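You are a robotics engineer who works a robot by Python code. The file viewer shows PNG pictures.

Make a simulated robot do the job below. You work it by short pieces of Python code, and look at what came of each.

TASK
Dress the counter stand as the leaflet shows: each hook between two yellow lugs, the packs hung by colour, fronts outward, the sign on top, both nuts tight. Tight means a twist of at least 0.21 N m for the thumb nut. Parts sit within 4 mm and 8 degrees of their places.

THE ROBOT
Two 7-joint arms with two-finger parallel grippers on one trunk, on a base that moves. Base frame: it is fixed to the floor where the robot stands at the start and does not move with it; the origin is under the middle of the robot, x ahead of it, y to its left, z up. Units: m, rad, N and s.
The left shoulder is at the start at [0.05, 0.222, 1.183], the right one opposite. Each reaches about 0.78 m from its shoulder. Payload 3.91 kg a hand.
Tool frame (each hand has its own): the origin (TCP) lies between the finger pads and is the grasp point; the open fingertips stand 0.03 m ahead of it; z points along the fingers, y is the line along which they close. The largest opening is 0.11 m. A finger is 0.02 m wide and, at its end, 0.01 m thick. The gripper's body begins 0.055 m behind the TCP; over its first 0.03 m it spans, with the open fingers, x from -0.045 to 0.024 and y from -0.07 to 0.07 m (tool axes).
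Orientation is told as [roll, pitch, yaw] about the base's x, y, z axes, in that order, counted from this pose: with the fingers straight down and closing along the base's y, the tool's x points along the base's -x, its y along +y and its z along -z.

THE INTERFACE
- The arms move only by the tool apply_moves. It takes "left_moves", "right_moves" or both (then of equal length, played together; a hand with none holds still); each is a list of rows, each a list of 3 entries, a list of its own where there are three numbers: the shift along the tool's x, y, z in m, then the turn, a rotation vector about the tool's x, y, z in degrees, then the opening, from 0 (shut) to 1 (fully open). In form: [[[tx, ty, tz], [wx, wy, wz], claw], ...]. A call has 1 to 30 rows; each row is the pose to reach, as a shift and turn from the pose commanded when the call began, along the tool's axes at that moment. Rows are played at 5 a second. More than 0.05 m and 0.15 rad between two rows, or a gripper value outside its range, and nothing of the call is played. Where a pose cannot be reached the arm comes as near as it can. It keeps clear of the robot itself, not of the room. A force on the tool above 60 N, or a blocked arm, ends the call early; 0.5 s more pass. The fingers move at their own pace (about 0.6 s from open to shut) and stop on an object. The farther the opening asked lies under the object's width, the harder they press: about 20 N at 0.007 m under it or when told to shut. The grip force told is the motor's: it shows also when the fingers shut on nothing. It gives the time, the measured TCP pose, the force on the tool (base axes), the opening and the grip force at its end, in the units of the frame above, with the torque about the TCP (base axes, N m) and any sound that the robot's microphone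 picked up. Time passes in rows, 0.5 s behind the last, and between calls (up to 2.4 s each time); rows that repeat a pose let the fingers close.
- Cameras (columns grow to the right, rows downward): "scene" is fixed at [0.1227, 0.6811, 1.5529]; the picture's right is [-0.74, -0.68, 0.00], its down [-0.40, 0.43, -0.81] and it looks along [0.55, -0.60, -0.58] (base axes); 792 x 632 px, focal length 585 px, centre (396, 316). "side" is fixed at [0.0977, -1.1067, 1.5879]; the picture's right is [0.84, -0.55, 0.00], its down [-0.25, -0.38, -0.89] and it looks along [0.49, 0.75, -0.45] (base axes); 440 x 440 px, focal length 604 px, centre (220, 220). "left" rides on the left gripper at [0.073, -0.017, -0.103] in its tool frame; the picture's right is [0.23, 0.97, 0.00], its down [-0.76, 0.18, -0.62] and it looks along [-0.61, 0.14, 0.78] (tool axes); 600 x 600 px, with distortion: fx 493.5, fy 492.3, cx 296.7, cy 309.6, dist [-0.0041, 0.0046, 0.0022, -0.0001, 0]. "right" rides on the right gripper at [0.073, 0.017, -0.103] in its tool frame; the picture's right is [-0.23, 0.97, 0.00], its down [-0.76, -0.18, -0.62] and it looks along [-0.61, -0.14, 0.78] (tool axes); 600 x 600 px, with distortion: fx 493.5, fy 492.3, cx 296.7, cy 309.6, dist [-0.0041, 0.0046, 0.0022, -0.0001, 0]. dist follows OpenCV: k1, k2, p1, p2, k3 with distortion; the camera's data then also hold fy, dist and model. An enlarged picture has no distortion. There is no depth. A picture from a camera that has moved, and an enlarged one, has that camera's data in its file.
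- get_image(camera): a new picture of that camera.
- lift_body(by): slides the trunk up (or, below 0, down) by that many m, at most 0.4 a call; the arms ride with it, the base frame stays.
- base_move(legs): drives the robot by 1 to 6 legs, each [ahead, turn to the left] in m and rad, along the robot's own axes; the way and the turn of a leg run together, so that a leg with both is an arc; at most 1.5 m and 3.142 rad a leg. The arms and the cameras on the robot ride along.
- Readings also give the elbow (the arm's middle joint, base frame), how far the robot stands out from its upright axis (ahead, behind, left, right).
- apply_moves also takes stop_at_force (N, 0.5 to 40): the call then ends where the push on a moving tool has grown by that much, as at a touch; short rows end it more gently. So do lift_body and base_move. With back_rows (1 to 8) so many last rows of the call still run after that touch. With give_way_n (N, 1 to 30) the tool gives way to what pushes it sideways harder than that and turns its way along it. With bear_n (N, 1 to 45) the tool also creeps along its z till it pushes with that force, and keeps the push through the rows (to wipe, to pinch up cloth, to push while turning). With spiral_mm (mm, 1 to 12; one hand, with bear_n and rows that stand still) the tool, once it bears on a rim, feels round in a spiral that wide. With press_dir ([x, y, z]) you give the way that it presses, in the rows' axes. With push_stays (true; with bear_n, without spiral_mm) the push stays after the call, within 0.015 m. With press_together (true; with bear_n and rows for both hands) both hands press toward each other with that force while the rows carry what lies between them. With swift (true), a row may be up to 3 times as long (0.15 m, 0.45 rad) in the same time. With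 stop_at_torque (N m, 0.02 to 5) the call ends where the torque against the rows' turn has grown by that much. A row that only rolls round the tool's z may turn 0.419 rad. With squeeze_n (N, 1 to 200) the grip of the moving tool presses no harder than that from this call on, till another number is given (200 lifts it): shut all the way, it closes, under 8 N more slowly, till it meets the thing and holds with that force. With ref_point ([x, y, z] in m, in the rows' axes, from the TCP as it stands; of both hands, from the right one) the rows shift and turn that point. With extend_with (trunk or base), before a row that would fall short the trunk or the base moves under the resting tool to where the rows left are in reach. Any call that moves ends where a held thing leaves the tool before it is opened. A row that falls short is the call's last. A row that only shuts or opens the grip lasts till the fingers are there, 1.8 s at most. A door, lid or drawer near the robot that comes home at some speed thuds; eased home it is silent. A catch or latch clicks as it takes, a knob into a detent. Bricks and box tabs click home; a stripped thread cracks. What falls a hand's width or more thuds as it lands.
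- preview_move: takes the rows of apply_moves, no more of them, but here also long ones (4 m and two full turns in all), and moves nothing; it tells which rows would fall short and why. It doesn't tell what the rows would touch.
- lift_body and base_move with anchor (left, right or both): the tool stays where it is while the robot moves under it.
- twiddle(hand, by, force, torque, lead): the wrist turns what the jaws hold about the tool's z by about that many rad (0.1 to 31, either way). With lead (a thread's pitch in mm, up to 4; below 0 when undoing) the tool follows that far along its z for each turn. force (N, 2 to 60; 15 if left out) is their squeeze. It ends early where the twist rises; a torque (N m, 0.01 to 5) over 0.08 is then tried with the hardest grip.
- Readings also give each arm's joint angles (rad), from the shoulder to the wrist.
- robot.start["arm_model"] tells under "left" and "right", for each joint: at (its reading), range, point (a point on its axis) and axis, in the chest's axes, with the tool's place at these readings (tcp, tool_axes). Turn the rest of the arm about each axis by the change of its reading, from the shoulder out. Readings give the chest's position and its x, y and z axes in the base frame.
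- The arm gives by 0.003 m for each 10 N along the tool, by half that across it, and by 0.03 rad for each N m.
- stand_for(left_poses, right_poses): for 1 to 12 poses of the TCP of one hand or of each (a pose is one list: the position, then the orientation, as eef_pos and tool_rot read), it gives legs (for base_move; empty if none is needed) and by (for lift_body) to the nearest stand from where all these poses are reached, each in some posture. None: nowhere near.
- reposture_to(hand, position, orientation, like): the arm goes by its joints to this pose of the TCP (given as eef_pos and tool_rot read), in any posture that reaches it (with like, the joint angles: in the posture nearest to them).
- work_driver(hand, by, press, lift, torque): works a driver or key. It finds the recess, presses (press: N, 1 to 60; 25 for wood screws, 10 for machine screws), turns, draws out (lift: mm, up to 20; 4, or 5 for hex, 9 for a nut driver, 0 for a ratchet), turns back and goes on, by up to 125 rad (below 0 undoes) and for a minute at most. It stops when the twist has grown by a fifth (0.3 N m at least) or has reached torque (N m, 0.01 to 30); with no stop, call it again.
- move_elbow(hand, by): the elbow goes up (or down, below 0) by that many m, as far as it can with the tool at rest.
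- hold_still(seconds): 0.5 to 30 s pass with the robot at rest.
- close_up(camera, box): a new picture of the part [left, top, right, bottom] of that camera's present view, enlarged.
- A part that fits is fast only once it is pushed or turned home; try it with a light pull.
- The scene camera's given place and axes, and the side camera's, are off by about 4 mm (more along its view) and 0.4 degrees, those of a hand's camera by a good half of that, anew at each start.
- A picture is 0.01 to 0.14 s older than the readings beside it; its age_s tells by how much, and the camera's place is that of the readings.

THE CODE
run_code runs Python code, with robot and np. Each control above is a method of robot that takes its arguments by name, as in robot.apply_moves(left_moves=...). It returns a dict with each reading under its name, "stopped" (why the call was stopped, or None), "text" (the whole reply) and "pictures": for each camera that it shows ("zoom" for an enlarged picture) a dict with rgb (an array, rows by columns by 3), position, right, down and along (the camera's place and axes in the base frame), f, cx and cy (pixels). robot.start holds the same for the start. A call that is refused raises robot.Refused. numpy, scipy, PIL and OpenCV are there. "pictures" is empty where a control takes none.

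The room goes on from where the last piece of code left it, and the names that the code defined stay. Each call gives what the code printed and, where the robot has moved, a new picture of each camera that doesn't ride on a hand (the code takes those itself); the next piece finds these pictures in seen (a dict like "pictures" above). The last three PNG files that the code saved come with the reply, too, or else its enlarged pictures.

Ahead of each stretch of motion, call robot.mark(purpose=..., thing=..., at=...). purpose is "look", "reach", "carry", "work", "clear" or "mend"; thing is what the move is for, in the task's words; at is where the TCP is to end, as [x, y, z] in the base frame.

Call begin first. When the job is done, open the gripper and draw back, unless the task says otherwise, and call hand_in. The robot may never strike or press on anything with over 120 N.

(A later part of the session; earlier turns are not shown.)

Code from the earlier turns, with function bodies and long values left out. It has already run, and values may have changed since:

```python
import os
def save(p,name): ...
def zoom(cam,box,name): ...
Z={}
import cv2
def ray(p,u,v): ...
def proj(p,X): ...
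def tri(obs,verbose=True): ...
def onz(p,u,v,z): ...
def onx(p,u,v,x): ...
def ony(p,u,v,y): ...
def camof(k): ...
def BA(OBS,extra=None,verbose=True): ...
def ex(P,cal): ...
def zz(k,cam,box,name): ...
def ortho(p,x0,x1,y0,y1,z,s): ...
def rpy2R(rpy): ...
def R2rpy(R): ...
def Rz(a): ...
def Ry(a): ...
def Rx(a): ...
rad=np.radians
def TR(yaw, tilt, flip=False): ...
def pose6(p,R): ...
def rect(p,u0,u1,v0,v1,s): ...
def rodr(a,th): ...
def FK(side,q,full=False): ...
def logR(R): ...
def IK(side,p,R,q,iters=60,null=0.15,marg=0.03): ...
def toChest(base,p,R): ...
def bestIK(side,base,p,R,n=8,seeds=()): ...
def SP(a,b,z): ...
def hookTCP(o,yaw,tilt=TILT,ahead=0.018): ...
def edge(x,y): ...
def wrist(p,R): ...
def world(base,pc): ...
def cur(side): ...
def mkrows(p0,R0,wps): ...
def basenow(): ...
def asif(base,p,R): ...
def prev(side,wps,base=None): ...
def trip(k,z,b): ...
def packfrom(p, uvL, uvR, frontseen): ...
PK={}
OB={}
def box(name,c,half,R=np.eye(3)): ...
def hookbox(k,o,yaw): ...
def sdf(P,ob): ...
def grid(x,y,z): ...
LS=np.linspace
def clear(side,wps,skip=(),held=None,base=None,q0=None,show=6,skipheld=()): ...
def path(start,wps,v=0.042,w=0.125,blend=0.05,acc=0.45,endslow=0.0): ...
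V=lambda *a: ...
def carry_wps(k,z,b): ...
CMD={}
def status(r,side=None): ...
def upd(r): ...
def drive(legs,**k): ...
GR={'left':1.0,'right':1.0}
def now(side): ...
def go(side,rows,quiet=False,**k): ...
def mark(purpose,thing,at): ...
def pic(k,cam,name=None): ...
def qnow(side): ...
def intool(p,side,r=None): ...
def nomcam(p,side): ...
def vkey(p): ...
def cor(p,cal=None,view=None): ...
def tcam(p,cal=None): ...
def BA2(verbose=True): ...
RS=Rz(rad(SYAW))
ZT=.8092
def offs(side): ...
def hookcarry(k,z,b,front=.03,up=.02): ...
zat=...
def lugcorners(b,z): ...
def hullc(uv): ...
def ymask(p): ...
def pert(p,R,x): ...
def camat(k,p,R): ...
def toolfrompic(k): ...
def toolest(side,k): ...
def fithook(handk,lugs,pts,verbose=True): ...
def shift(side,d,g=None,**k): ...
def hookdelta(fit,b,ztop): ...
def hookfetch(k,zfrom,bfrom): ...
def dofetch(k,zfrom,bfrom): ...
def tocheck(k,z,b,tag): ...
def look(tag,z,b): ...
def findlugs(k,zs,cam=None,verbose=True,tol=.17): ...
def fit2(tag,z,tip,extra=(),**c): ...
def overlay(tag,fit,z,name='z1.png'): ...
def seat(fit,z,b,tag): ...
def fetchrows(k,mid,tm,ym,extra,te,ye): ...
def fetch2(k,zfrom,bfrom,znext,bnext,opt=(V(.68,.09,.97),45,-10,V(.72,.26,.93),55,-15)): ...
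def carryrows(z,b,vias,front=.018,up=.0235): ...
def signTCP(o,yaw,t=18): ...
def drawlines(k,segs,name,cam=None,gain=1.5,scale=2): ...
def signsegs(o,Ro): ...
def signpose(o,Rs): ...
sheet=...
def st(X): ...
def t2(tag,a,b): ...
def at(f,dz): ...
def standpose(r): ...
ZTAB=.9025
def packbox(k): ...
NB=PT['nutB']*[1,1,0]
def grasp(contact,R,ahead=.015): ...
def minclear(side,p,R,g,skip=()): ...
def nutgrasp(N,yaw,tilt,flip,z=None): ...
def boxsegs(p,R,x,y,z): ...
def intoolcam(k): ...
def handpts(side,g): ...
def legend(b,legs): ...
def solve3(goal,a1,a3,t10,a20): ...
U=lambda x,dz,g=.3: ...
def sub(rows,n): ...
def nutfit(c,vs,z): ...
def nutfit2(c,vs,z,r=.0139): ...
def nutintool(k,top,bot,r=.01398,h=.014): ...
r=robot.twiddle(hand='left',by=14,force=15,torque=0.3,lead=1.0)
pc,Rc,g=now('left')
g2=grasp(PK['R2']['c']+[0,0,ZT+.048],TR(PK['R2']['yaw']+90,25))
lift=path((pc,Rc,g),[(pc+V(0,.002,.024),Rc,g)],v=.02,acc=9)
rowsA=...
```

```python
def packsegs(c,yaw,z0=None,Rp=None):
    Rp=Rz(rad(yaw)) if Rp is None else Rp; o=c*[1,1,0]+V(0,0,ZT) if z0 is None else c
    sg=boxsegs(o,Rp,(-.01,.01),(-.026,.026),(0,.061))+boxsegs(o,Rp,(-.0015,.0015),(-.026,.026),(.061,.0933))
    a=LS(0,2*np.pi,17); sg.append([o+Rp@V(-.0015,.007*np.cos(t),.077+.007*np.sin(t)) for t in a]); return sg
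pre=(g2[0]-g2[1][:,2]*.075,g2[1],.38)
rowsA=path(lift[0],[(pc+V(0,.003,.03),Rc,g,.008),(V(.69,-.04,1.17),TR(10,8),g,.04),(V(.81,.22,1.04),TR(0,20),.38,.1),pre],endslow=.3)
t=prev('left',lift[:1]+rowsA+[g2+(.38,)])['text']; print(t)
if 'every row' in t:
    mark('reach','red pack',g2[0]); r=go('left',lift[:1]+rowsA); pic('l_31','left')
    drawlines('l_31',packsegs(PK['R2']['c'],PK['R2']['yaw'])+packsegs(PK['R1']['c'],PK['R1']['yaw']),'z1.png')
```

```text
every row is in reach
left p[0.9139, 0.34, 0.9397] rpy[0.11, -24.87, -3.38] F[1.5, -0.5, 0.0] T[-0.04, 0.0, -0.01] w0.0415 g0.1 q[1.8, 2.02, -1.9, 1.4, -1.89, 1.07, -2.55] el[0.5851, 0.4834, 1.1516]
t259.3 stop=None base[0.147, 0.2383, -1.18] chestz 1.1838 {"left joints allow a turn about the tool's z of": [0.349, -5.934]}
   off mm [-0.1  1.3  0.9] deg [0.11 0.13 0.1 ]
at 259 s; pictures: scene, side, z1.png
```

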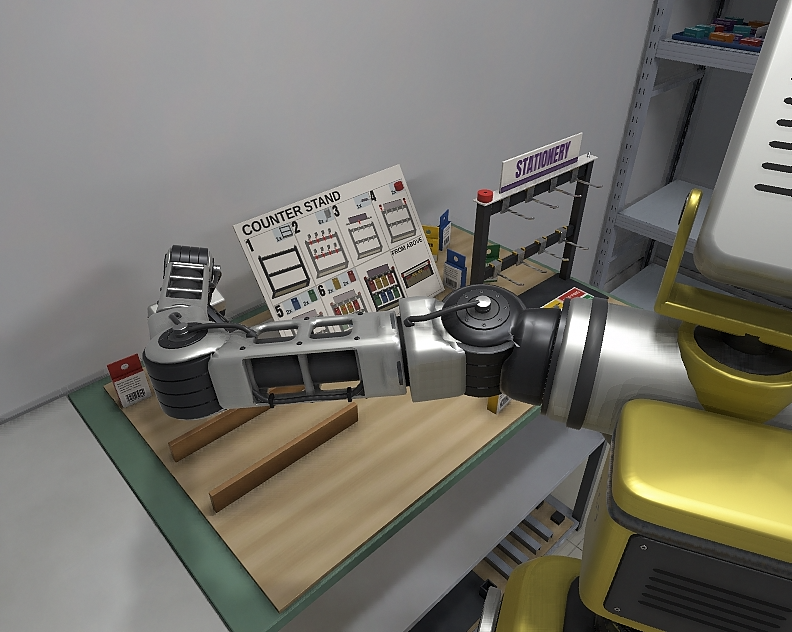

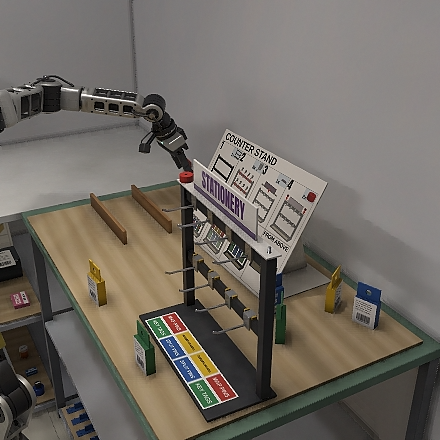

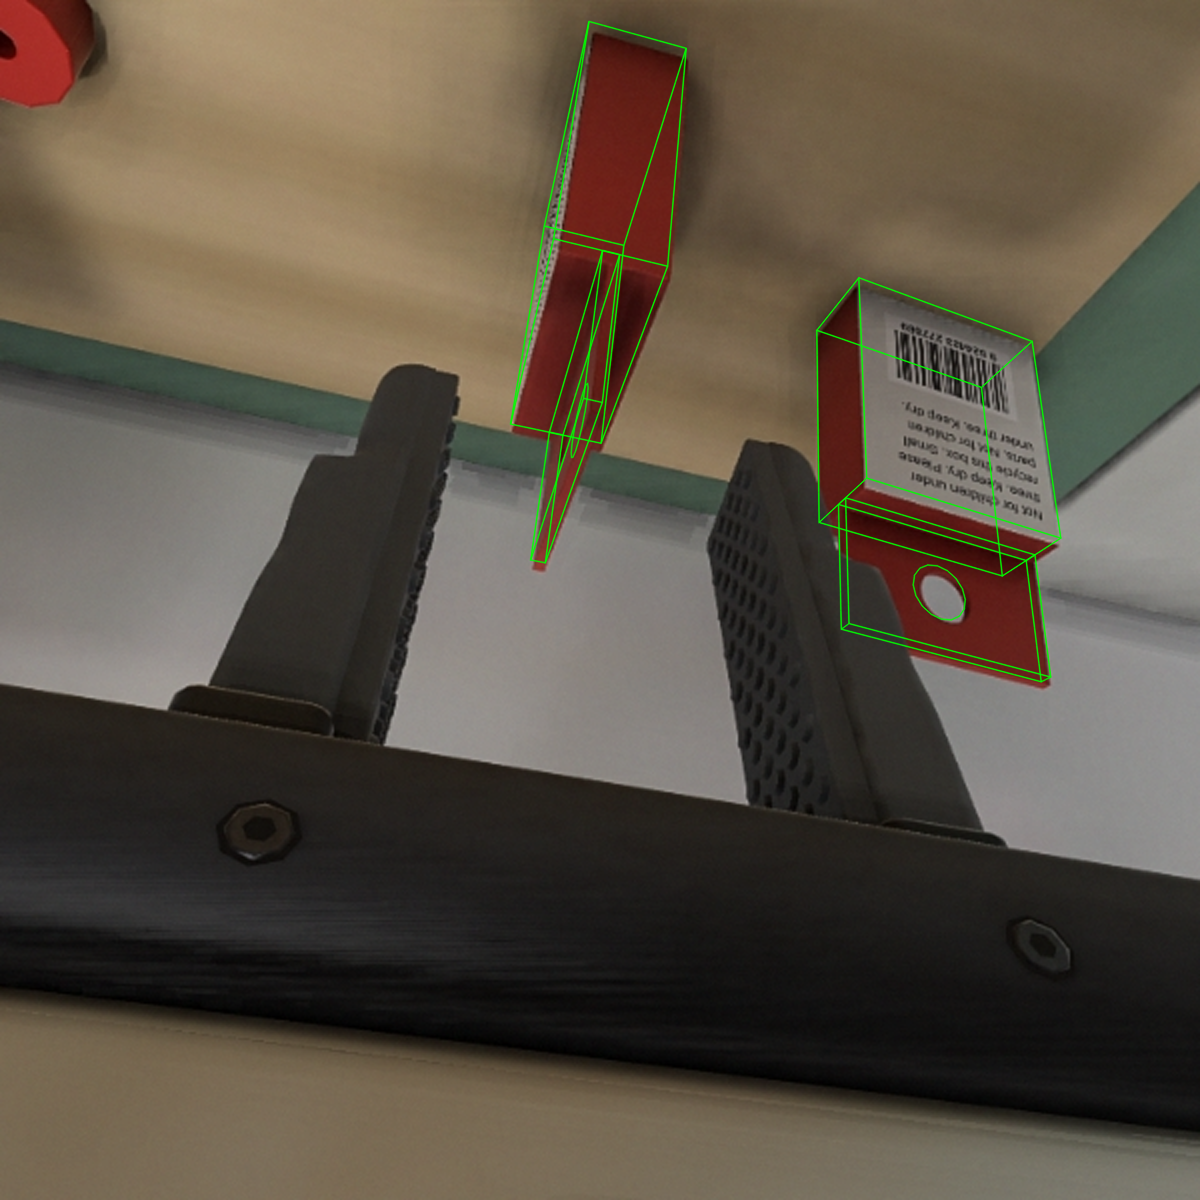

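```python
def goin(side,p,R,g,squeeze=10,v=.025):
    r=go(side,path(now(side),[(p,R,g)],v=v,endslow=.4),quiet=True)
    F=np.array(r[side+'_ft_force']); dp=offs(side)[0]
    if r['stopped'] or np.linalg.norm(F)>3.5 or np.linalg.norm(dp)>.004: status(r,side); print('NOT closing',F,dp); return False
    r=go(side,[(p,R,0)],squeeze_n=squeeze); return r[side+'_gripper_width']
w=goin('left',g2[0]+V(0,-.0005,0),g2[1],.38); print(w)
packP=np.vstack([grid([-.01,.01],[-.026,0,.026],[0,.03,.061]),grid([0],[-.026,0,.026],[.093])])
def heldpack(k,p,R): return (PK[k]['c']*[1,1,0]+[0,0,ZT]+packP@Rz(rad(PK[k]['yaw'])).T-p)@R
def packtarget(k,p,R,c,yaw):
    D=Rz(rad(yaw-PK[k]['yaw'])); return c+D@(p-PK[k]['c']),D@R
pc,Rc,g=now('left'); HP_=heldpack('R2',pc,Rc); sp,sR=packtarget('R2',pc,Rc,V(.715,.085,0),-6.6)
rows=path((pc,Rc,0),[(pc+V(-.01,0,.07),Rc,0,.03),(V(.80,.24,.955),Rz(rad(40))@Rc,0,.08),(sp+V(0,.01,.06),sR,0,.04),(sp+V(0,0,.006),sR,0)],endslow=.5)
clear('left',[(a,b,.18) for a,b,c in rows],held=HP_,base=basenow(),q0=qnow('left'),skip=['R2','R2t'],skipheld=['table']); print(prev('left',rows)['text'])
pic('l_32','left','left.png');
```

```text
left p[0.9461, 0.337, 0.8724] rpy[-0.23, -25.15, -3.27] F[0.2, -0.1, 0.1] T[-0.04, -0.02, 0.0] w0.0197 g6.5 q[1.87, 1.85, -2.25, 1.11, -1.7, 0.79, -2.61] el[0.6177, 0.4421, 1.1497]
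t262.0 stop=None base[0.147, 0.2383, -1.18] chestz 1.1804 {'left_mean force': [0.03, -0.17, 0.01], 'right_mean force': [0.01, -0.15, -0.06], "left joints allow a turn about the tool's z of": [0.349, -5.934]}
   off mm [0.5 0.7 1.6] deg [-0.22 -0.14  0.07]
0.0197
  n=18 clear: held-rackB 29@11, finger-table 36@17, finger-R1 48@0, finger-R1t 49@0, body-R1t 54@0, held-leaflet 55@9
  ik err 0.0000 margin 0.22@13 [ 1.37  1.36 -1.58  1.66 -1.76  1.79 -0.3 ] end [ 1.29  1.21 -1.64  1.5  -1.73  1.67 -0.18]
every row is in reach
at 262 s; pictures: scene, side, left.png
```

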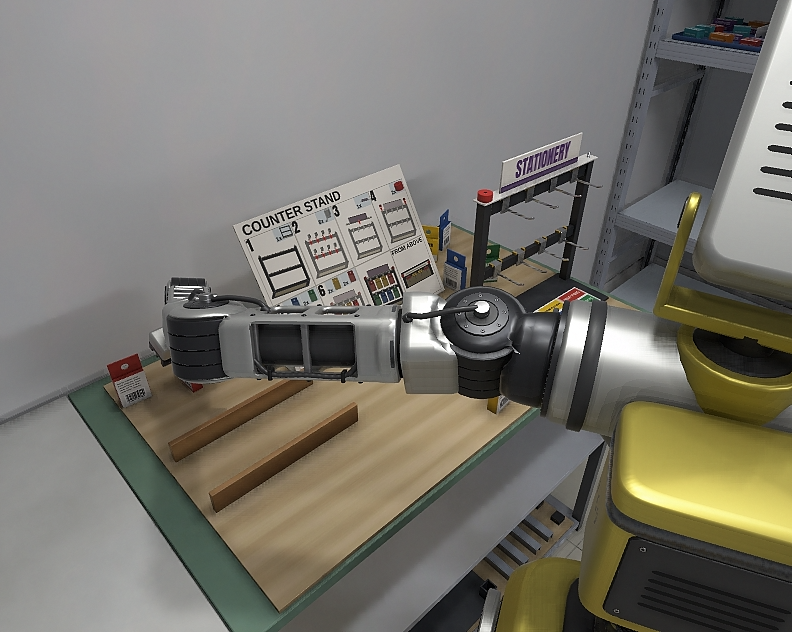

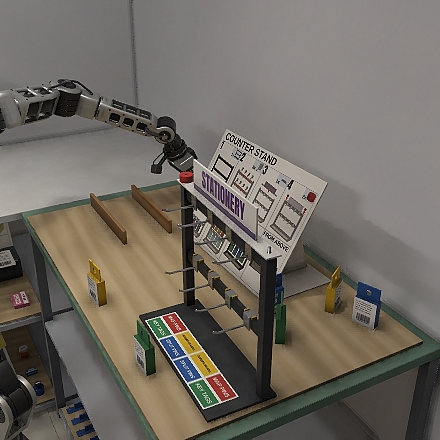

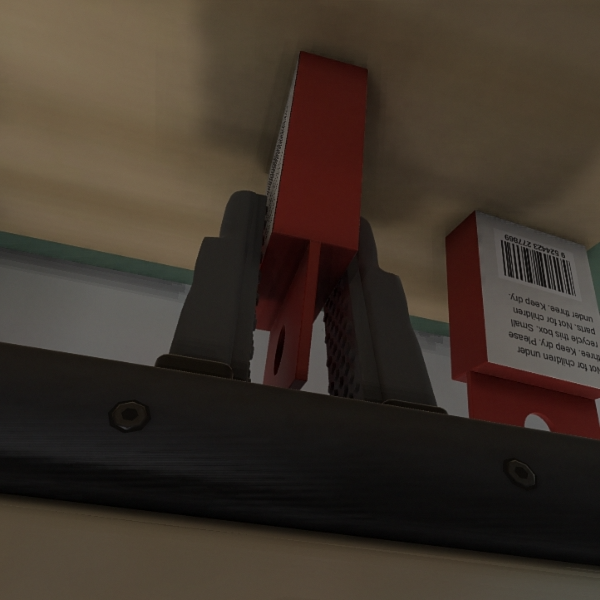

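```python
def setdown(side,depth=.009,force=2.5):
    p,R,g=now(side); z0=cur(side)[0][2]
    rows=[(p+V(0,0,-dz),R,g) for dz in np.arange(.002,depth+1e-6,.0014)]
    p0,R0_,_=now(side); r=robot.apply_moves(**{side+'_moves':mkrows(p0,R0_,rows)},stop_at_force=force); upd(r)
    dz=z0-cur(side)[0][2]
    CMD[side]=(p+V(0,0,-dz),R) if r['stopped'] else rows[-1][:2]
    print('setdown drop %.4f'%dz,'stopped' if r['stopped'] else 'no stop',r[side+'_ft_force'],'w',r[side+'_gripper_width'],r[side+'_gripper_force']); return r
mark('carry','red pack',sp); r=go('left',rows)
if not r['stopped']: r=setdown('left')
pic('l_33','left','left.png');
```

```text
left p[0.7135, 0.0779, 0.8772] rpy[-0.23, -25.21, 83.37] F[-0.2, -0.2, -0.9] T[0.01, -0.01, 0.0] w0.0194 g9.5 q[1.55, 1.17, -2.0, 1.5, -1.62, 1.55, -0.16] el[0.6664, 0.2576, 1.1731]
t265.9 stop=None base[0.147, 0.2383, -1.18] chestz 1.184 {"left joints allow a turn about the tool's z of": [2.793, -3.142]}
   off mm [-1.3 -0.8  0.4] deg [ 0.18 -0.23 -0.13]
setdown drop 0.0047 stopped [0.1, 0.4, 0.2] w 0.0194 9.8
at 268 s; pictures: scene, side, left.png
```

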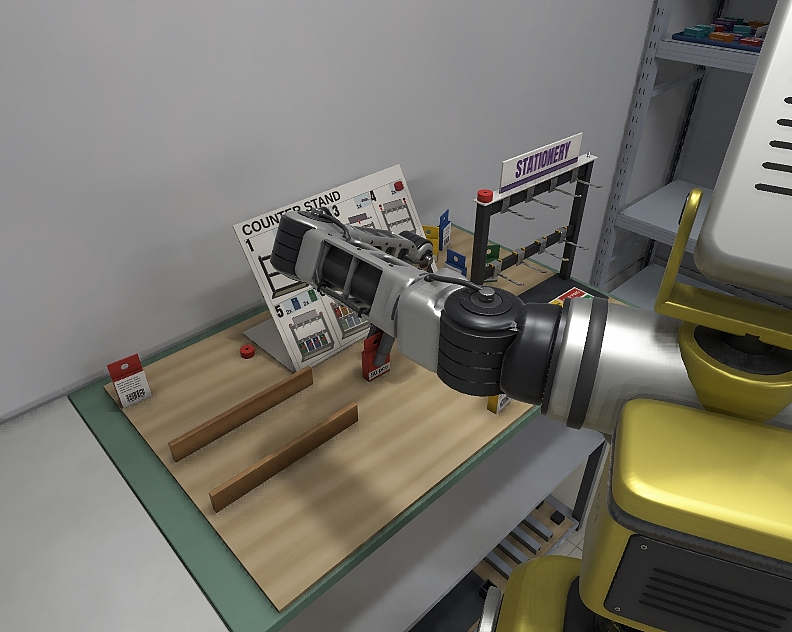

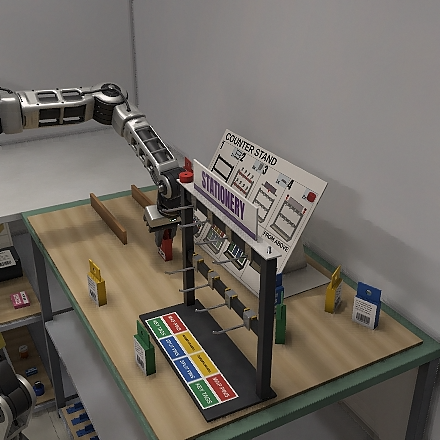

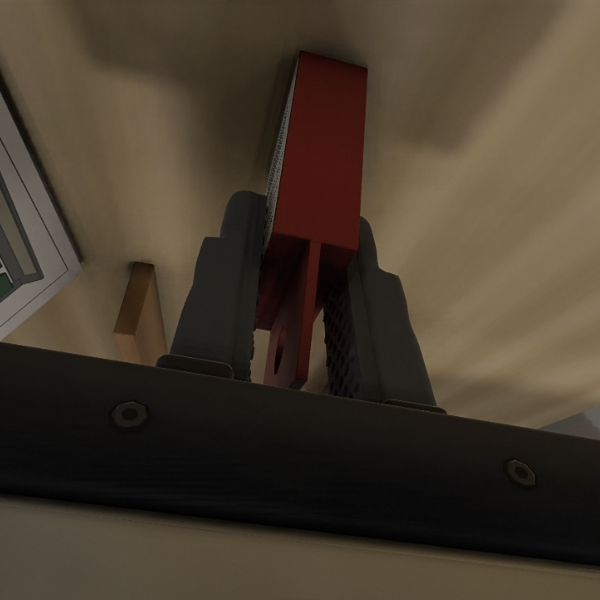

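```python
PK['R2'].update(c=V(.715,.085,0),yaw=-6.6); packbox('R2')
pc,Rc,g=now('left')
g1=grasp(PK['R1']['c']+[0,0,ZT+.046],TR(PK['R1']['yaw'],-38)); pre=(g1[0]-g1[1][:,2]*.05+V(0,0,.005),g1[1],.66)
r0=[(pc,Rc,.36)]
rows=path(r0[0],[(pc+V(0,0,.08),Rc,.36,.02),(V(.80,.26,.98),TR(125,-8),.6,.08),pre],endslow=.3)
clear('left',rows+[g1+(.66,)],base=basenow(),q0=qnow('left'),show=8); t=prev('left',rows+[g1+(.66,)])['text']; print(t)
if 'every row' in t:
    mark('clear','red pack',pc+V(0,0,.08)); go('left',r0,quiet=True)
    mark('reach','red pack',g1[0]); r=go('left',rows); pic('l_34','left')
    drawlines('l_34',packsegs(PK['R1']['c'],PK['R1']['yaw']),'z1.png',scale=1)
```

```text
n=20 clear: finger-R2 9@0, finger-R1 10@19, finger-R1t 10@19, finger-R2t 18@0, finger-table 28@19, body-R2t 29@0, body-R1t 32@19, body-R1 52@19
  ik err 0.0000 margin 0.18@19 [ 2.03  1.96 -2.38  0.85 -1.36  0.51 -0.12] end [ 2.03  1.96 -2.38  0.85 -1.36  0.51 -0.12]
every row is in reach
left p[0.9482, 0.4352, 0.913] rpy[0.17, 37.99, 169.77] F[-0.5, 0.1, -0.6] T[0.02, 0.02, -0.01] w0.0726 g0.1 q[2.14, 2.22, -1.98, 1.16, -1.92, 0.83, 0.03] el[0.551, 0.4959, 1.092]
t272.6 stop=None base[0.147, 0.2383, -1.18] chestz 1.1859 {"left joints allow a turn about the tool's z of": [2.967, -3.316]}
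   off mm [-1.3  0.7  1.6] deg [-0.13  0.04  0.04]
at 273 s; pictures: scene, side, z1.png
```

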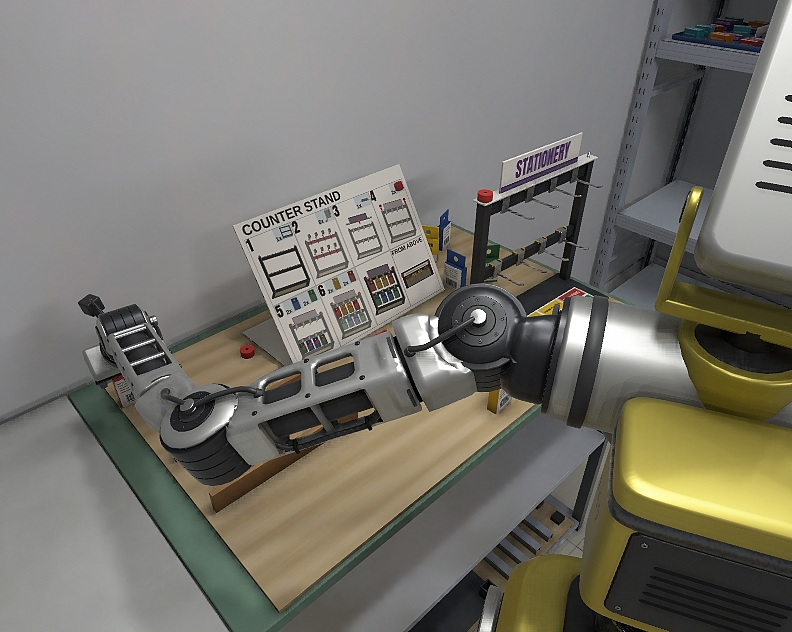

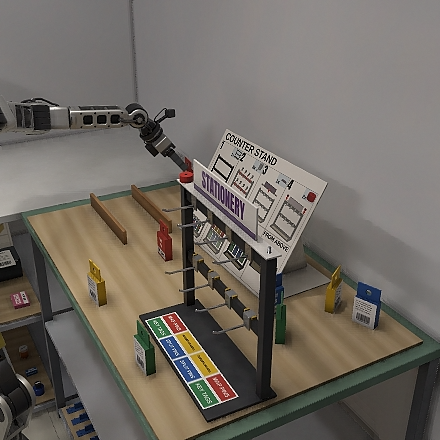

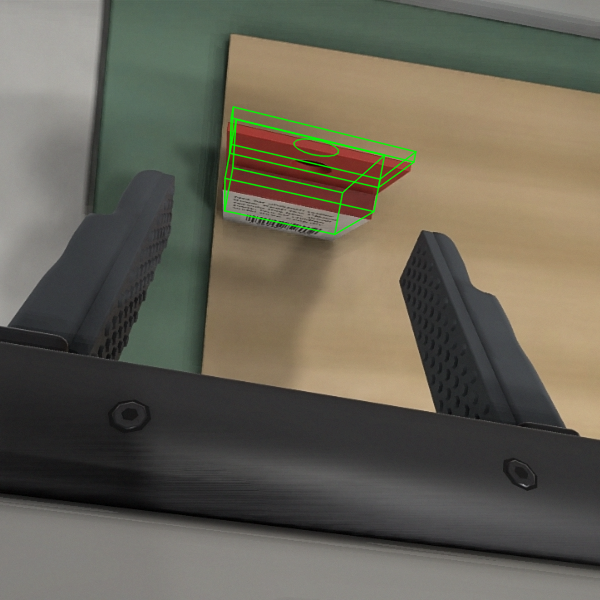

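```python
c=cor(Z['l_34']); a=onz(c,228,124,ZTAB); b=onz(c,411,168,ZTAB); print(a,b,(a+b)/2,np.linalg.norm(a-b),PK['R1'], toolfrompic('l_34')[0]-now('left')[0])
d=((a+b)/2-PK['R1']['c'])*[1,1,0]-(toolfrompic('l_34')[0]-now('left')[0])*[1,1,0]; print(d)
w=goin('left',g1[0]+d,g1[1],.66); print(w); PK['R1']['c']=PK['R1']['c']+d
pc,Rc,g=now('left'); HP_=heldpack('R1',pc,Rc); sp,sR=packtarget('R1',pc,Rc,V(.575,.10,0),70)
rows=path((pc,Rc,0),[(pc+V(-.01,0,.075),Rc,0,.03),(V(.76,.30,.965),Rz(rad(-45))@Rc,0,.08),(sp+V(.035,.02,.085),sR,0,.04),(sp+V(0,0,.03),sR,0,.02),(sp+V(0,0,.006),sR,0)],endslow=.5)
clear('left',[(a,b,.47) for a,b,c in rows],held=HP_,base=basenow(),q0=qnow('left'),skip=['R1','R1t'],skipheld=['table']); print(prev('left',rows)['text'])
pic('l_35','left','left.png');
```

```text
[0.9905 0.454  0.9025] [0.9811 0.4028 0.9025] [0.9858 0.4284 0.9025] 0.0519975820715241 {'c': array([0.9889, 0.4273, 0.    ]), 'yaw': np.float64(169.6193447302154), 'w': np.float64(0.051278130547647564)} [-0.0034  0.0023 -0.0005]
[ 0.0003 -0.0012  0.    ]
left p[0.9806, 0.4289, 0.8672] rpy[0.11, 38.1, 169.77] F[0.0, 0.7, 0.1] T[-0.04, 0.02, 0.04] w0.0514 g9.2 q[2.37, 2.09, -2.24, 0.84, -1.8, 0.71, -0.14] el[0.5842, 0.4554, 1.0798]
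t275.3 stop=None base[0.147, 0.2383, -1.18] chestz 1.1859 {'left_mean force': [-0.17, 0.01, 0.1], 'right_mean force': [-0.12, -0.15, -0.01], "left joints allow a turn about the tool's z of": [2.793, -3.316]}
   off mm [0.5 1.1 0.2] deg [-0.11 -0.08  0.08]
0.0514
  n=21 clear: finger-table 34@20, held-rackA 49@13, held-rackB 50@6, body-rackA 55@20, finger-R2t 56@14, held-R2 58@14
  ik err 0.0000 margin 0.06@9 [ 1.71  2.51 -1.84  2.03 -1.47  0.85 -0.47] end [ 1.34  1.87 -2.06  2.2  -1.46  0.37 -0.73]
every row is in reach
at 275 s; pictures: scene, side, left.png
```

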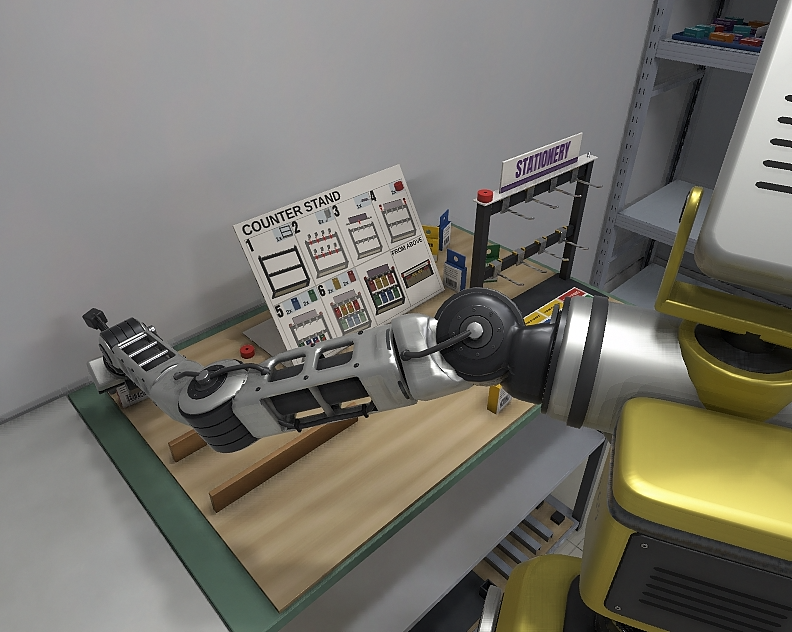

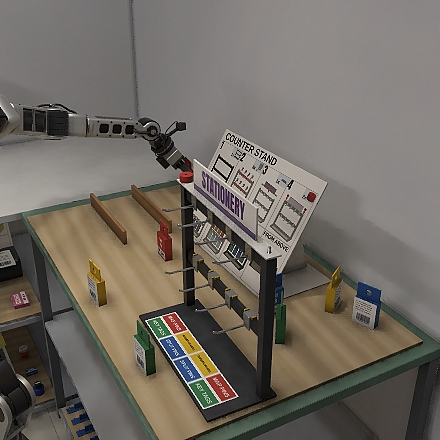

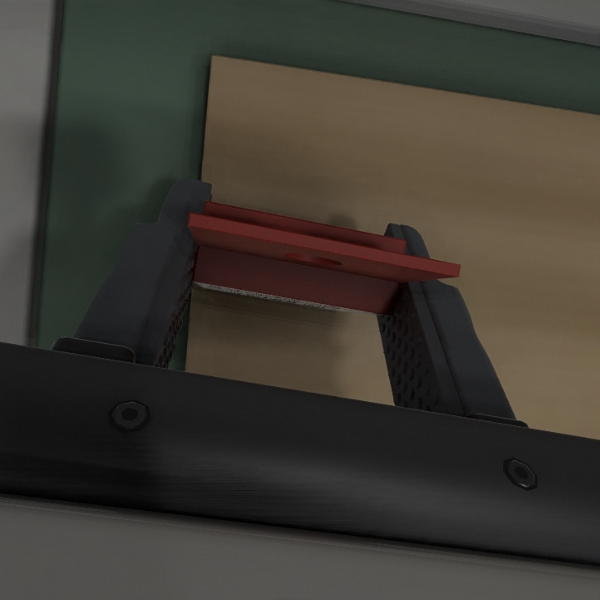

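```python
mark('carry','red pack',sp); r=go('left',rows)
if not r['stopped']: r=setdown('left')
pic('l_36','left','left.png');
```

```text
left p[0.5766, 0.1082, 0.8724] rpy[0.06, 37.87, 70.24] F[-0.4, 0.4, -0.2] T[0.03, 0.01, 0.01] w0.0514 g8.9 q[1.64, 1.93, -2.29, 2.19, -1.54, 0.49, -0.7] el[0.6031, 0.4669, 1.1667]
t279.9 stop=None base[0.147, 0.2383, -1.18] chestz 1.1862 {"left joints allow a turn about the tool's z of": [2.269, -3.665]}
   off mm [-1.6 -0.5 -0.6] deg [ 0.14 -0.    0.21]
setdown drop 0.0057 stopped [-0.7, 0.5, 0.4] w 0.0514 9.0
at 282 s; pictures: scene, side, left.png
```

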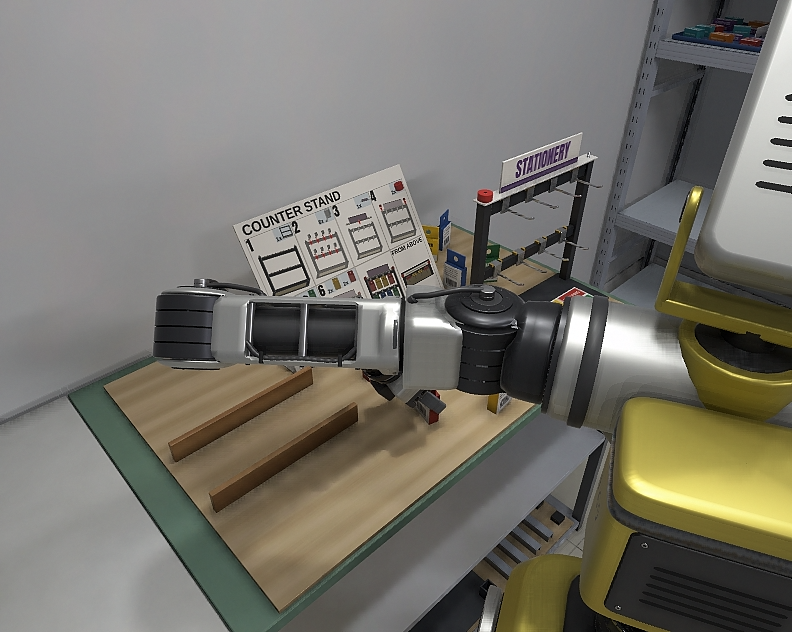

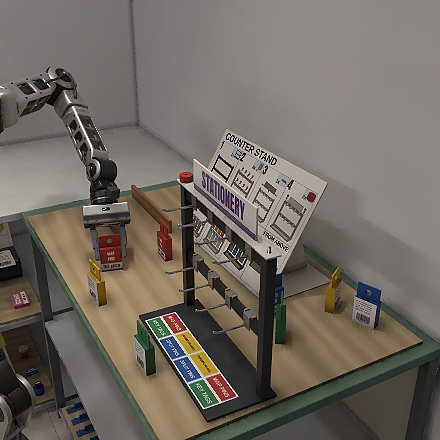

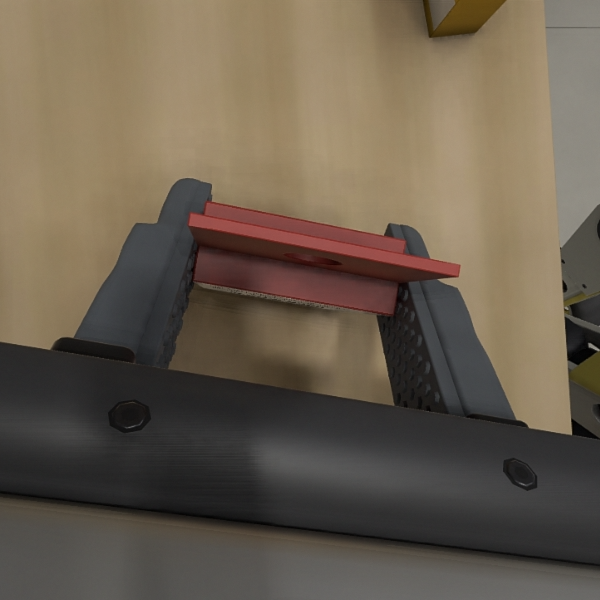

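```python
PK['R1'].update(c=V(.574,.10,0),yaw=70); packbox('R1')
m,res_,ph=nutfit2(cor(Z['s_nB']),[(319,276),(326,255),(349,238),(381,227),(412,226),(441,235),(455,253),(452,276),(428,295),(396,306),(362,306),(331,295)],.8231,.01398); print(m,res_.round(1),ph,NB)
yawB=ph+15+30*round((-62-ph-15)/30); print(yawB)
pc,Rc,g=now('left')
for tilt in[30,35,40]:
    p,R=nutgrasp(NB,yawB,tilt,True); print(tilt,minclear('left',p,R,.38,skip=['nutB','table','lfoot']),np.linalg.norm(wrist(p,R)-world(basenow(),V(.05,.2222,0))))
```

```text
[0.9428 0.214  0.8231] [ 0.   0.1 -0.3 -0.4 -0.5 -0.4 -0.3  0.2 -0.2 -0.3 -0.7 -0.4] -0.45707317020494864 [0.9436 0.214  0.    ]
-75.45707317020495
30 (np.float64(0.024535811899470933), 'cam-leaflet') 0.5763506448261275
35 (np.float64(0.032605908663785335), 'cam-leaflet') 0.5769144903152603
40 (np.float64(0.04293621526537141), 'cam-leaflet') 0.578687542571866
at 282 s; pictures: none, as the robot has not moved
```

```python
nB=nutgrasp(NB,-62,35,True); pre=(nB[0]-nB[1][:,2]*.035+V(0,0,.003),nB[1],.38)
r0=[(pc,Rc,.62)]
rows=path(r0[0],[(pc-Rc[:,2]*.055+V(0,0,.015),Rc,.62,.02),(V(.68,.25,.97),TR(95,-36),.5,.06),(V(.86,.31,.94),nB[1],.38,.05),pre],endslow=.3)
clear('left',rows+[nB+(.38,)],base=basenow(),q0=qnow('left'),show=10); t=prev('left',rows+[nB+(.38,)])['text']; print(t)
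if 'every row' in t:
    mark('clear','red pack',pc-Rc[:,2]*.055); go('left',r0,quiet=True)
    mark('reach','thumb nut',nB[0]); r=go('left',rows); pic('l_37','left','left.png')
    def cmdcam(k): 
        side=Z[k]['cam']; return camat(k,*now(side)[:2])
    zat('l_37z','left',NB+V(0,0,ZT+.01),75,'z1.png'); print(proj(cmdcam('l_37z'),NB+V(0,0,.8231)),proj(cor(Z['l_37z']),NB+V(0,0,.8231)))
```

```text
n=16 clear: finger-table 2@15, finger-nutB 3@15, finger-R1 7@0, finger-R1t 7@0, finger-lfoot 9@15, body-leaflet 22@15, cam-leaflet 33@15, body-R1t 43@0, finger-leaflet 44@15, body-table 54@15
  ik err 0.0000 margin 0.16@5 [ 1.37  2.41 -1.79  2.13 -1.09  0.73 -0.95] end [ 1.41  1.51 -2.4   0.84  0.03  0.63 -1.46]
every row is in reach
left p[0.9272, 0.246, 0.8732] rpy[-0.11, 34.78, 118.14] F[-1.2, 1.1, -0.3] T[0.0, -0.02, -0.01] w0.0413 g0.0 q[1.87, 1.76, -2.4, 1.01, -0.72, 0.7, -1.07] el[0.6297, 0.4222, 1.1569]
t285.6 stop=None base[0.147, 0.2383, -1.18] chestz 1.1834 {"left joints allow a turn about the tool's z of": [2.094, -4.189]}
   off mm [-0.3  1.8 -0.2] deg [0.24 0.02 0.21]
[294.5006 316.933 ] [305.7101 292.8358]
at 286 s; pictures: scene, side, left.png, z1.png
```

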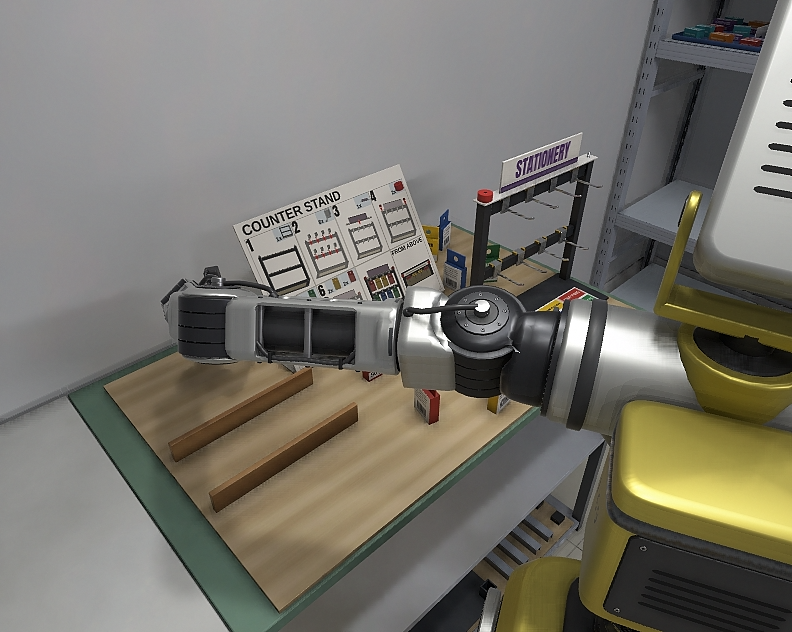

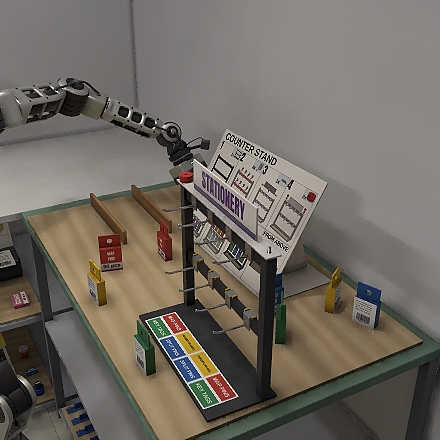

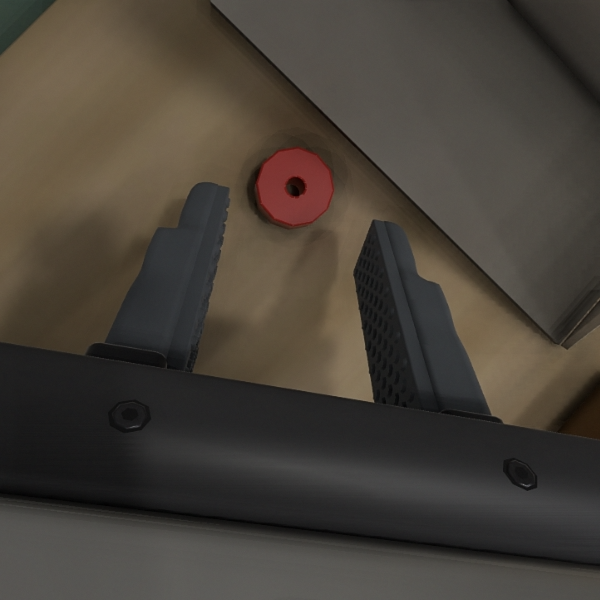

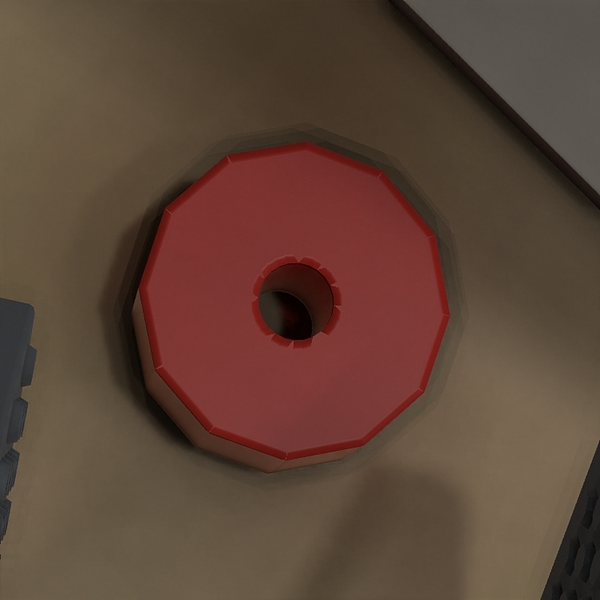

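```python
vs=[(307,142),(382,170),(435,233),(449,316),(421,392),(361,445),(285,459),(210,434),(156,369),(139,289),(165,208),(228,156)]
c=cmdcam('l_37z')
for z in(.8215,.8231,.8245): m,rr,ph=nutfit(c,vs,z); print(m,rr.mean(),ph)
m,rr,ph=nutfit(c,vs,.8231); dz=np.clip((rr.mean()/.01398-1)*(c['position'][2]-.8231),-.0015,.0015); print(dz)
p,R=nutgrasp(m*[1,1,0],-62,35,True); p=p+V(0,0,.0007+max(dz,0))
w=goin('left',p,R,.38,squeeze=200,v=.015); print(w); pic('l_38','left','left.png');
```

```text
[0.9443 0.2125 0.8215] 0.01407590382397947 5.193344699589378
[0.9443 0.2128 0.8231] 0.013948801341123704 5.193344699589372
[0.9443 0.2132 0.8245] 0.01383758666862492 5.193344699589438
-0.00039186059326737815
left p[0.9373, 0.2256, 0.8432] rpy[-0.11, 34.78, 118.14] F[-0.2, -0.5, 0.1] T[0.03, 0.03, -0.01] w0.0267 g19.7 q[1.57, 1.5, -2.58, 0.84, 0.07, 0.63, -1.48] el[0.6536, 0.3593, 1.1662]
t287.7 stop=None base[0.147, 0.2383, -1.18] chestz 1.1867 {'left_mean force': [0.08, -0.13, 0.09], 'right_mean force': [-0.21, 0.23, 0.2], "left joints allow a turn about the tool's z of": [1.571, -4.363]}
   off mm [-0.4  0.2  0.8] deg [0.24 0.02 0.21]
0.0267
at 288 s; pictures: scene, side, left.png
```

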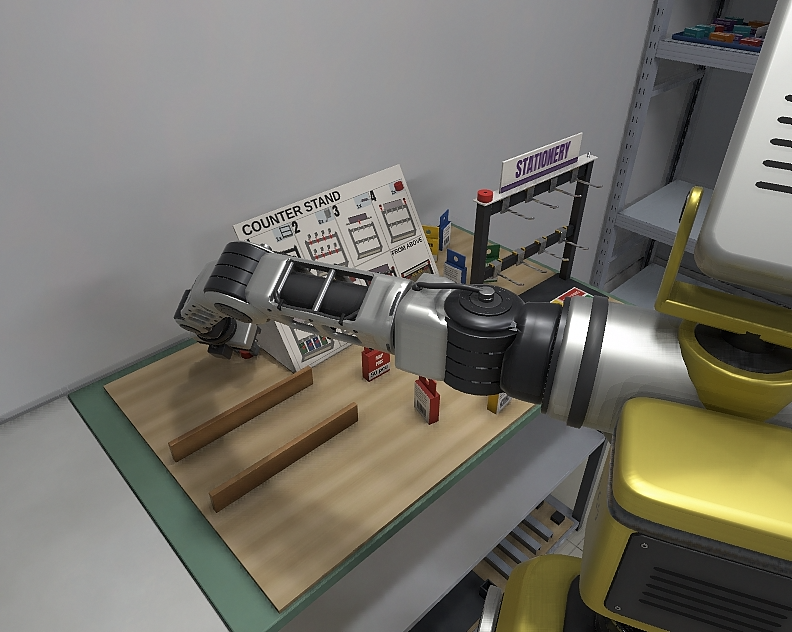

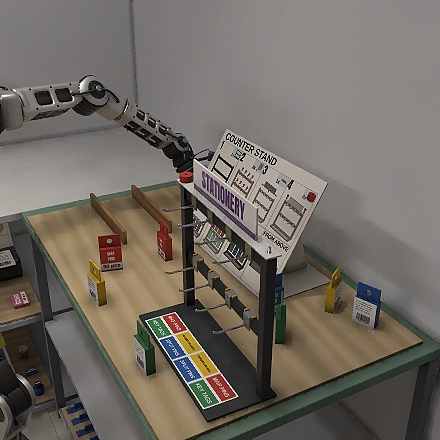

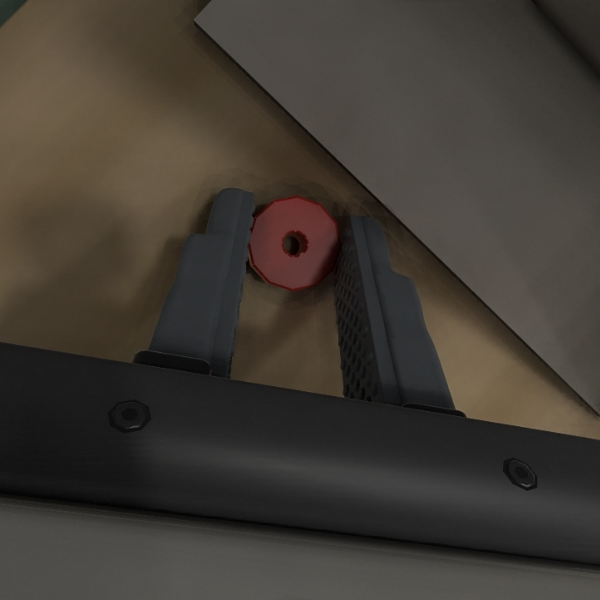

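```python
pc,Rc,g=now('left'); N2=V(.878,.285,0); dN=N2-m*[1,1,0]; OB.pop('nutB',None)
rows=path((pc,Rc,0),[(pc+V(-.003,.005,.016),Rc,0,.01),(pc+dN+V(.003,-.004,.016),Rc,0,.01),(pc+dN+V(0,0,.005),Rc,0)],v=.03,endslow=.4)
vert=(N2+V(0,0,ZT+.033+.022),TR(125,0),.4)
clear('left',[(a,b,.24) for a,b,c in rows]+[(rows[-1][0]-V(0,0,.005),Rc,.38),vert,(vert[0]-V(0,0,.022),vert[1],.4)],base=basenow(),q0=qnow('left'),skip=['table']); t=prev('left',rows+[vert])['text']; print(t)
if 'every row' in t:
    mark('carry','thumb nut',pc+dN); r=go('left',rows); r=setdown('left',depth=.008); pic('l_39','left','left.png'); zz('l_39z','left',[220,160,380,320],'z1.png')
```

```text
n=10 clear: finger-lfoot 18@0, body-rackB 21@7, body-leaflet 23@0, cam-leaflet 23@8, finger-rackB 28@7, finger-leaflet 49@0
  ik err 0.0000 margin 0.14@0 [ 1.5   1.54 -2.42  0.87 -0.07  0.63 -1.41] end [ 0.73  1.6  -1.43  1.02 -1.13  1.   -0.48]
every row is in reach
left p[0.8719, 0.2978, 0.848] rpy[-0.11, 34.78, 118.14] F[0.5, 0.6, -0.8] T[0.0, 0.01, -0.02] w0.0265 g20.0 q[1.46, 1.9, -2.23, 1.24, -0.42, 0.52, -1.34] el[0.6048, 0.4629, 1.1805]
t289.4 stop=None base[0.147, 0.2382, -1.18] chestz 1.1867 {"left joints allow a turn about the tool's z of": [1.92, -5.061]}
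   off mm [0.6 0.3 0.6] deg [0.24 0.02 0.21]
setdown drop 0.0050 stopped [-0.4, -0.2, 0.8] w 0.0265 19.8
at 291 s; pictures: scene, side, left.png, z1.png
```

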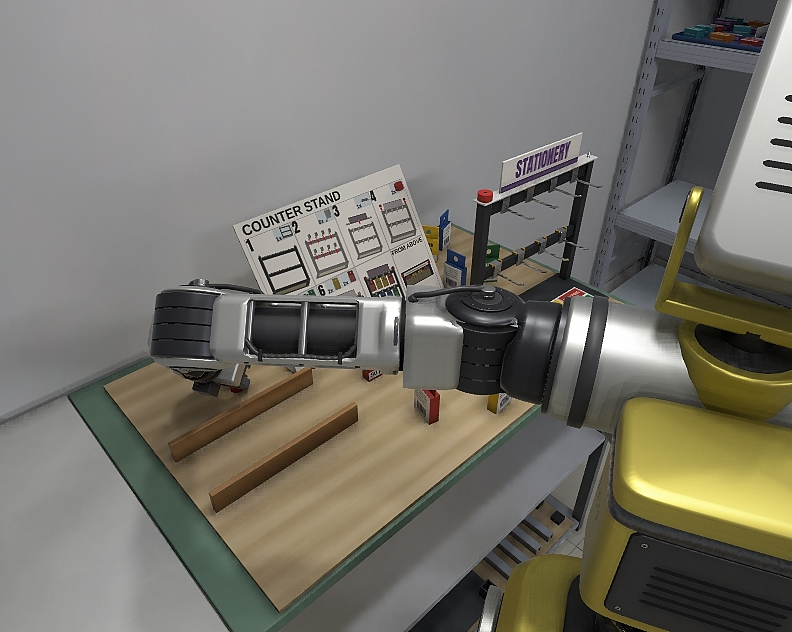

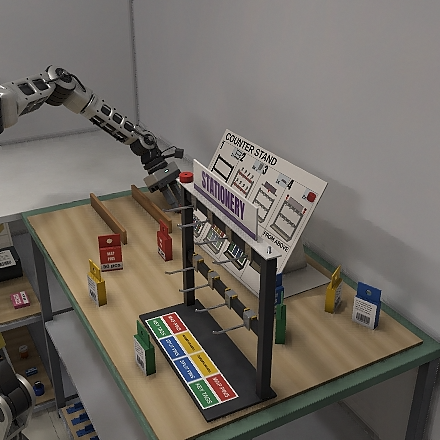

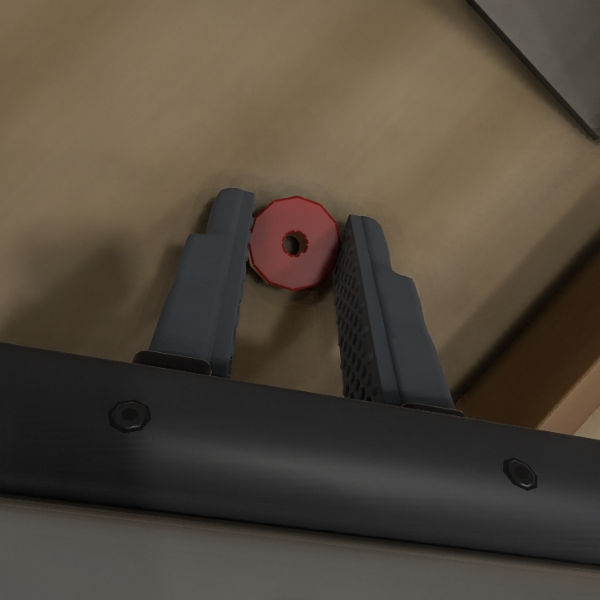

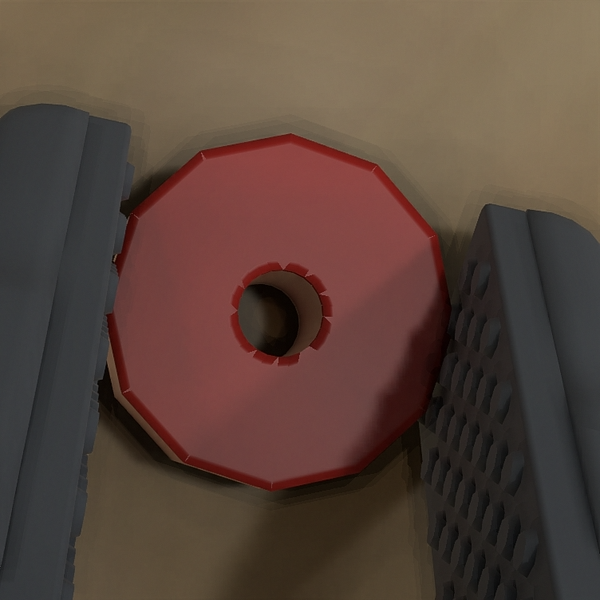

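```python
vs=[(290,133),(376,165),(436,236),(359,473),(271,489),(186,461),(122,394),(106,314),(132,214),(201,151)]
m,res_,ph=nutfit2(cmdcam('l_39z'),vs,.8231,.01398); print(m,res_.round(1),ph)
yawN=ph+15+30*round((120-ph-15)/30); print(yawN)
pc,Rc,g=now('left'); Rv=TR(yawN,0); tip0=pc+Rc[:,2]*.03; tip1=V(m[0],m[1],ZT+.0032)
rows=[(pc,Rc,.4)]
N_=7; dR=logR(Rc.T@Rv)
for i in range(1,N_+1):
    s=i/N_; e=s*s*(3-2*s)*.6+.4*s; Ri=Rc@cv2.Rodrigues(dR*e)[0]; tp=tip0+(tip1-tip0)*e+V(0,0,.005*np.sin(np.pi*e))
    rows.append((tp-Ri[:,2]*.03,Ri,.4))
clear('left',rows,base=basenow(),q0=qnow('left')); t=prev('left',rows)['text']; print(t)
if 'every row' in t:
    mark('reach','thumb nut',rows[-1][0]); r=go('left',rows); pic('l_40','left','left.png'); zz('l_40z','left',[210,160,380,330],'z1.png')
```

```text
[0.8776 0.2858 0.8231] [ 0.  -0.1 -0.2  0.  -0.1 -0.1  0.1 -0.2 -0.   0. ] 6.242395104058218
111.24239510405822
  n=8 clear: finger-table 3@0, cam-leaflet 10@7, body-rackB 21@0, finger-rackB 28@0, flange-rackB 54@0, body-table 55@0
  ik err 0.0000 margin 0.30@0 [ 1.47  1.89 -2.26  1.23 -0.37  0.52 -1.37] end [ 0.85  1.6  -1.55  1.02 -1.14  1.   -0.72]
every row is in reach
left p[0.8773, 0.2859, 0.8422] rpy[0.11, 0.23, 111.61] F[0.1, -1.2, -0.2] T[0.01, 0.02, 0.02] w0.0434 g0.2 q[1.02, 1.6, -1.7, 1.02, -1.14, 1.01, -0.72] el[0.653, 0.3811, 1.178]
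t293.2 stop=None base[0.147, 0.2382, -1.18] chestz 1.1866 {"left joints allow a turn about the tool's z of": [2.269, -3.665]}
   off mm [-0.3  0.1 -0.2] deg [-0.26  0.02  0.37]
at 293 s; pictures: scene, side, left.png, z1.png
```

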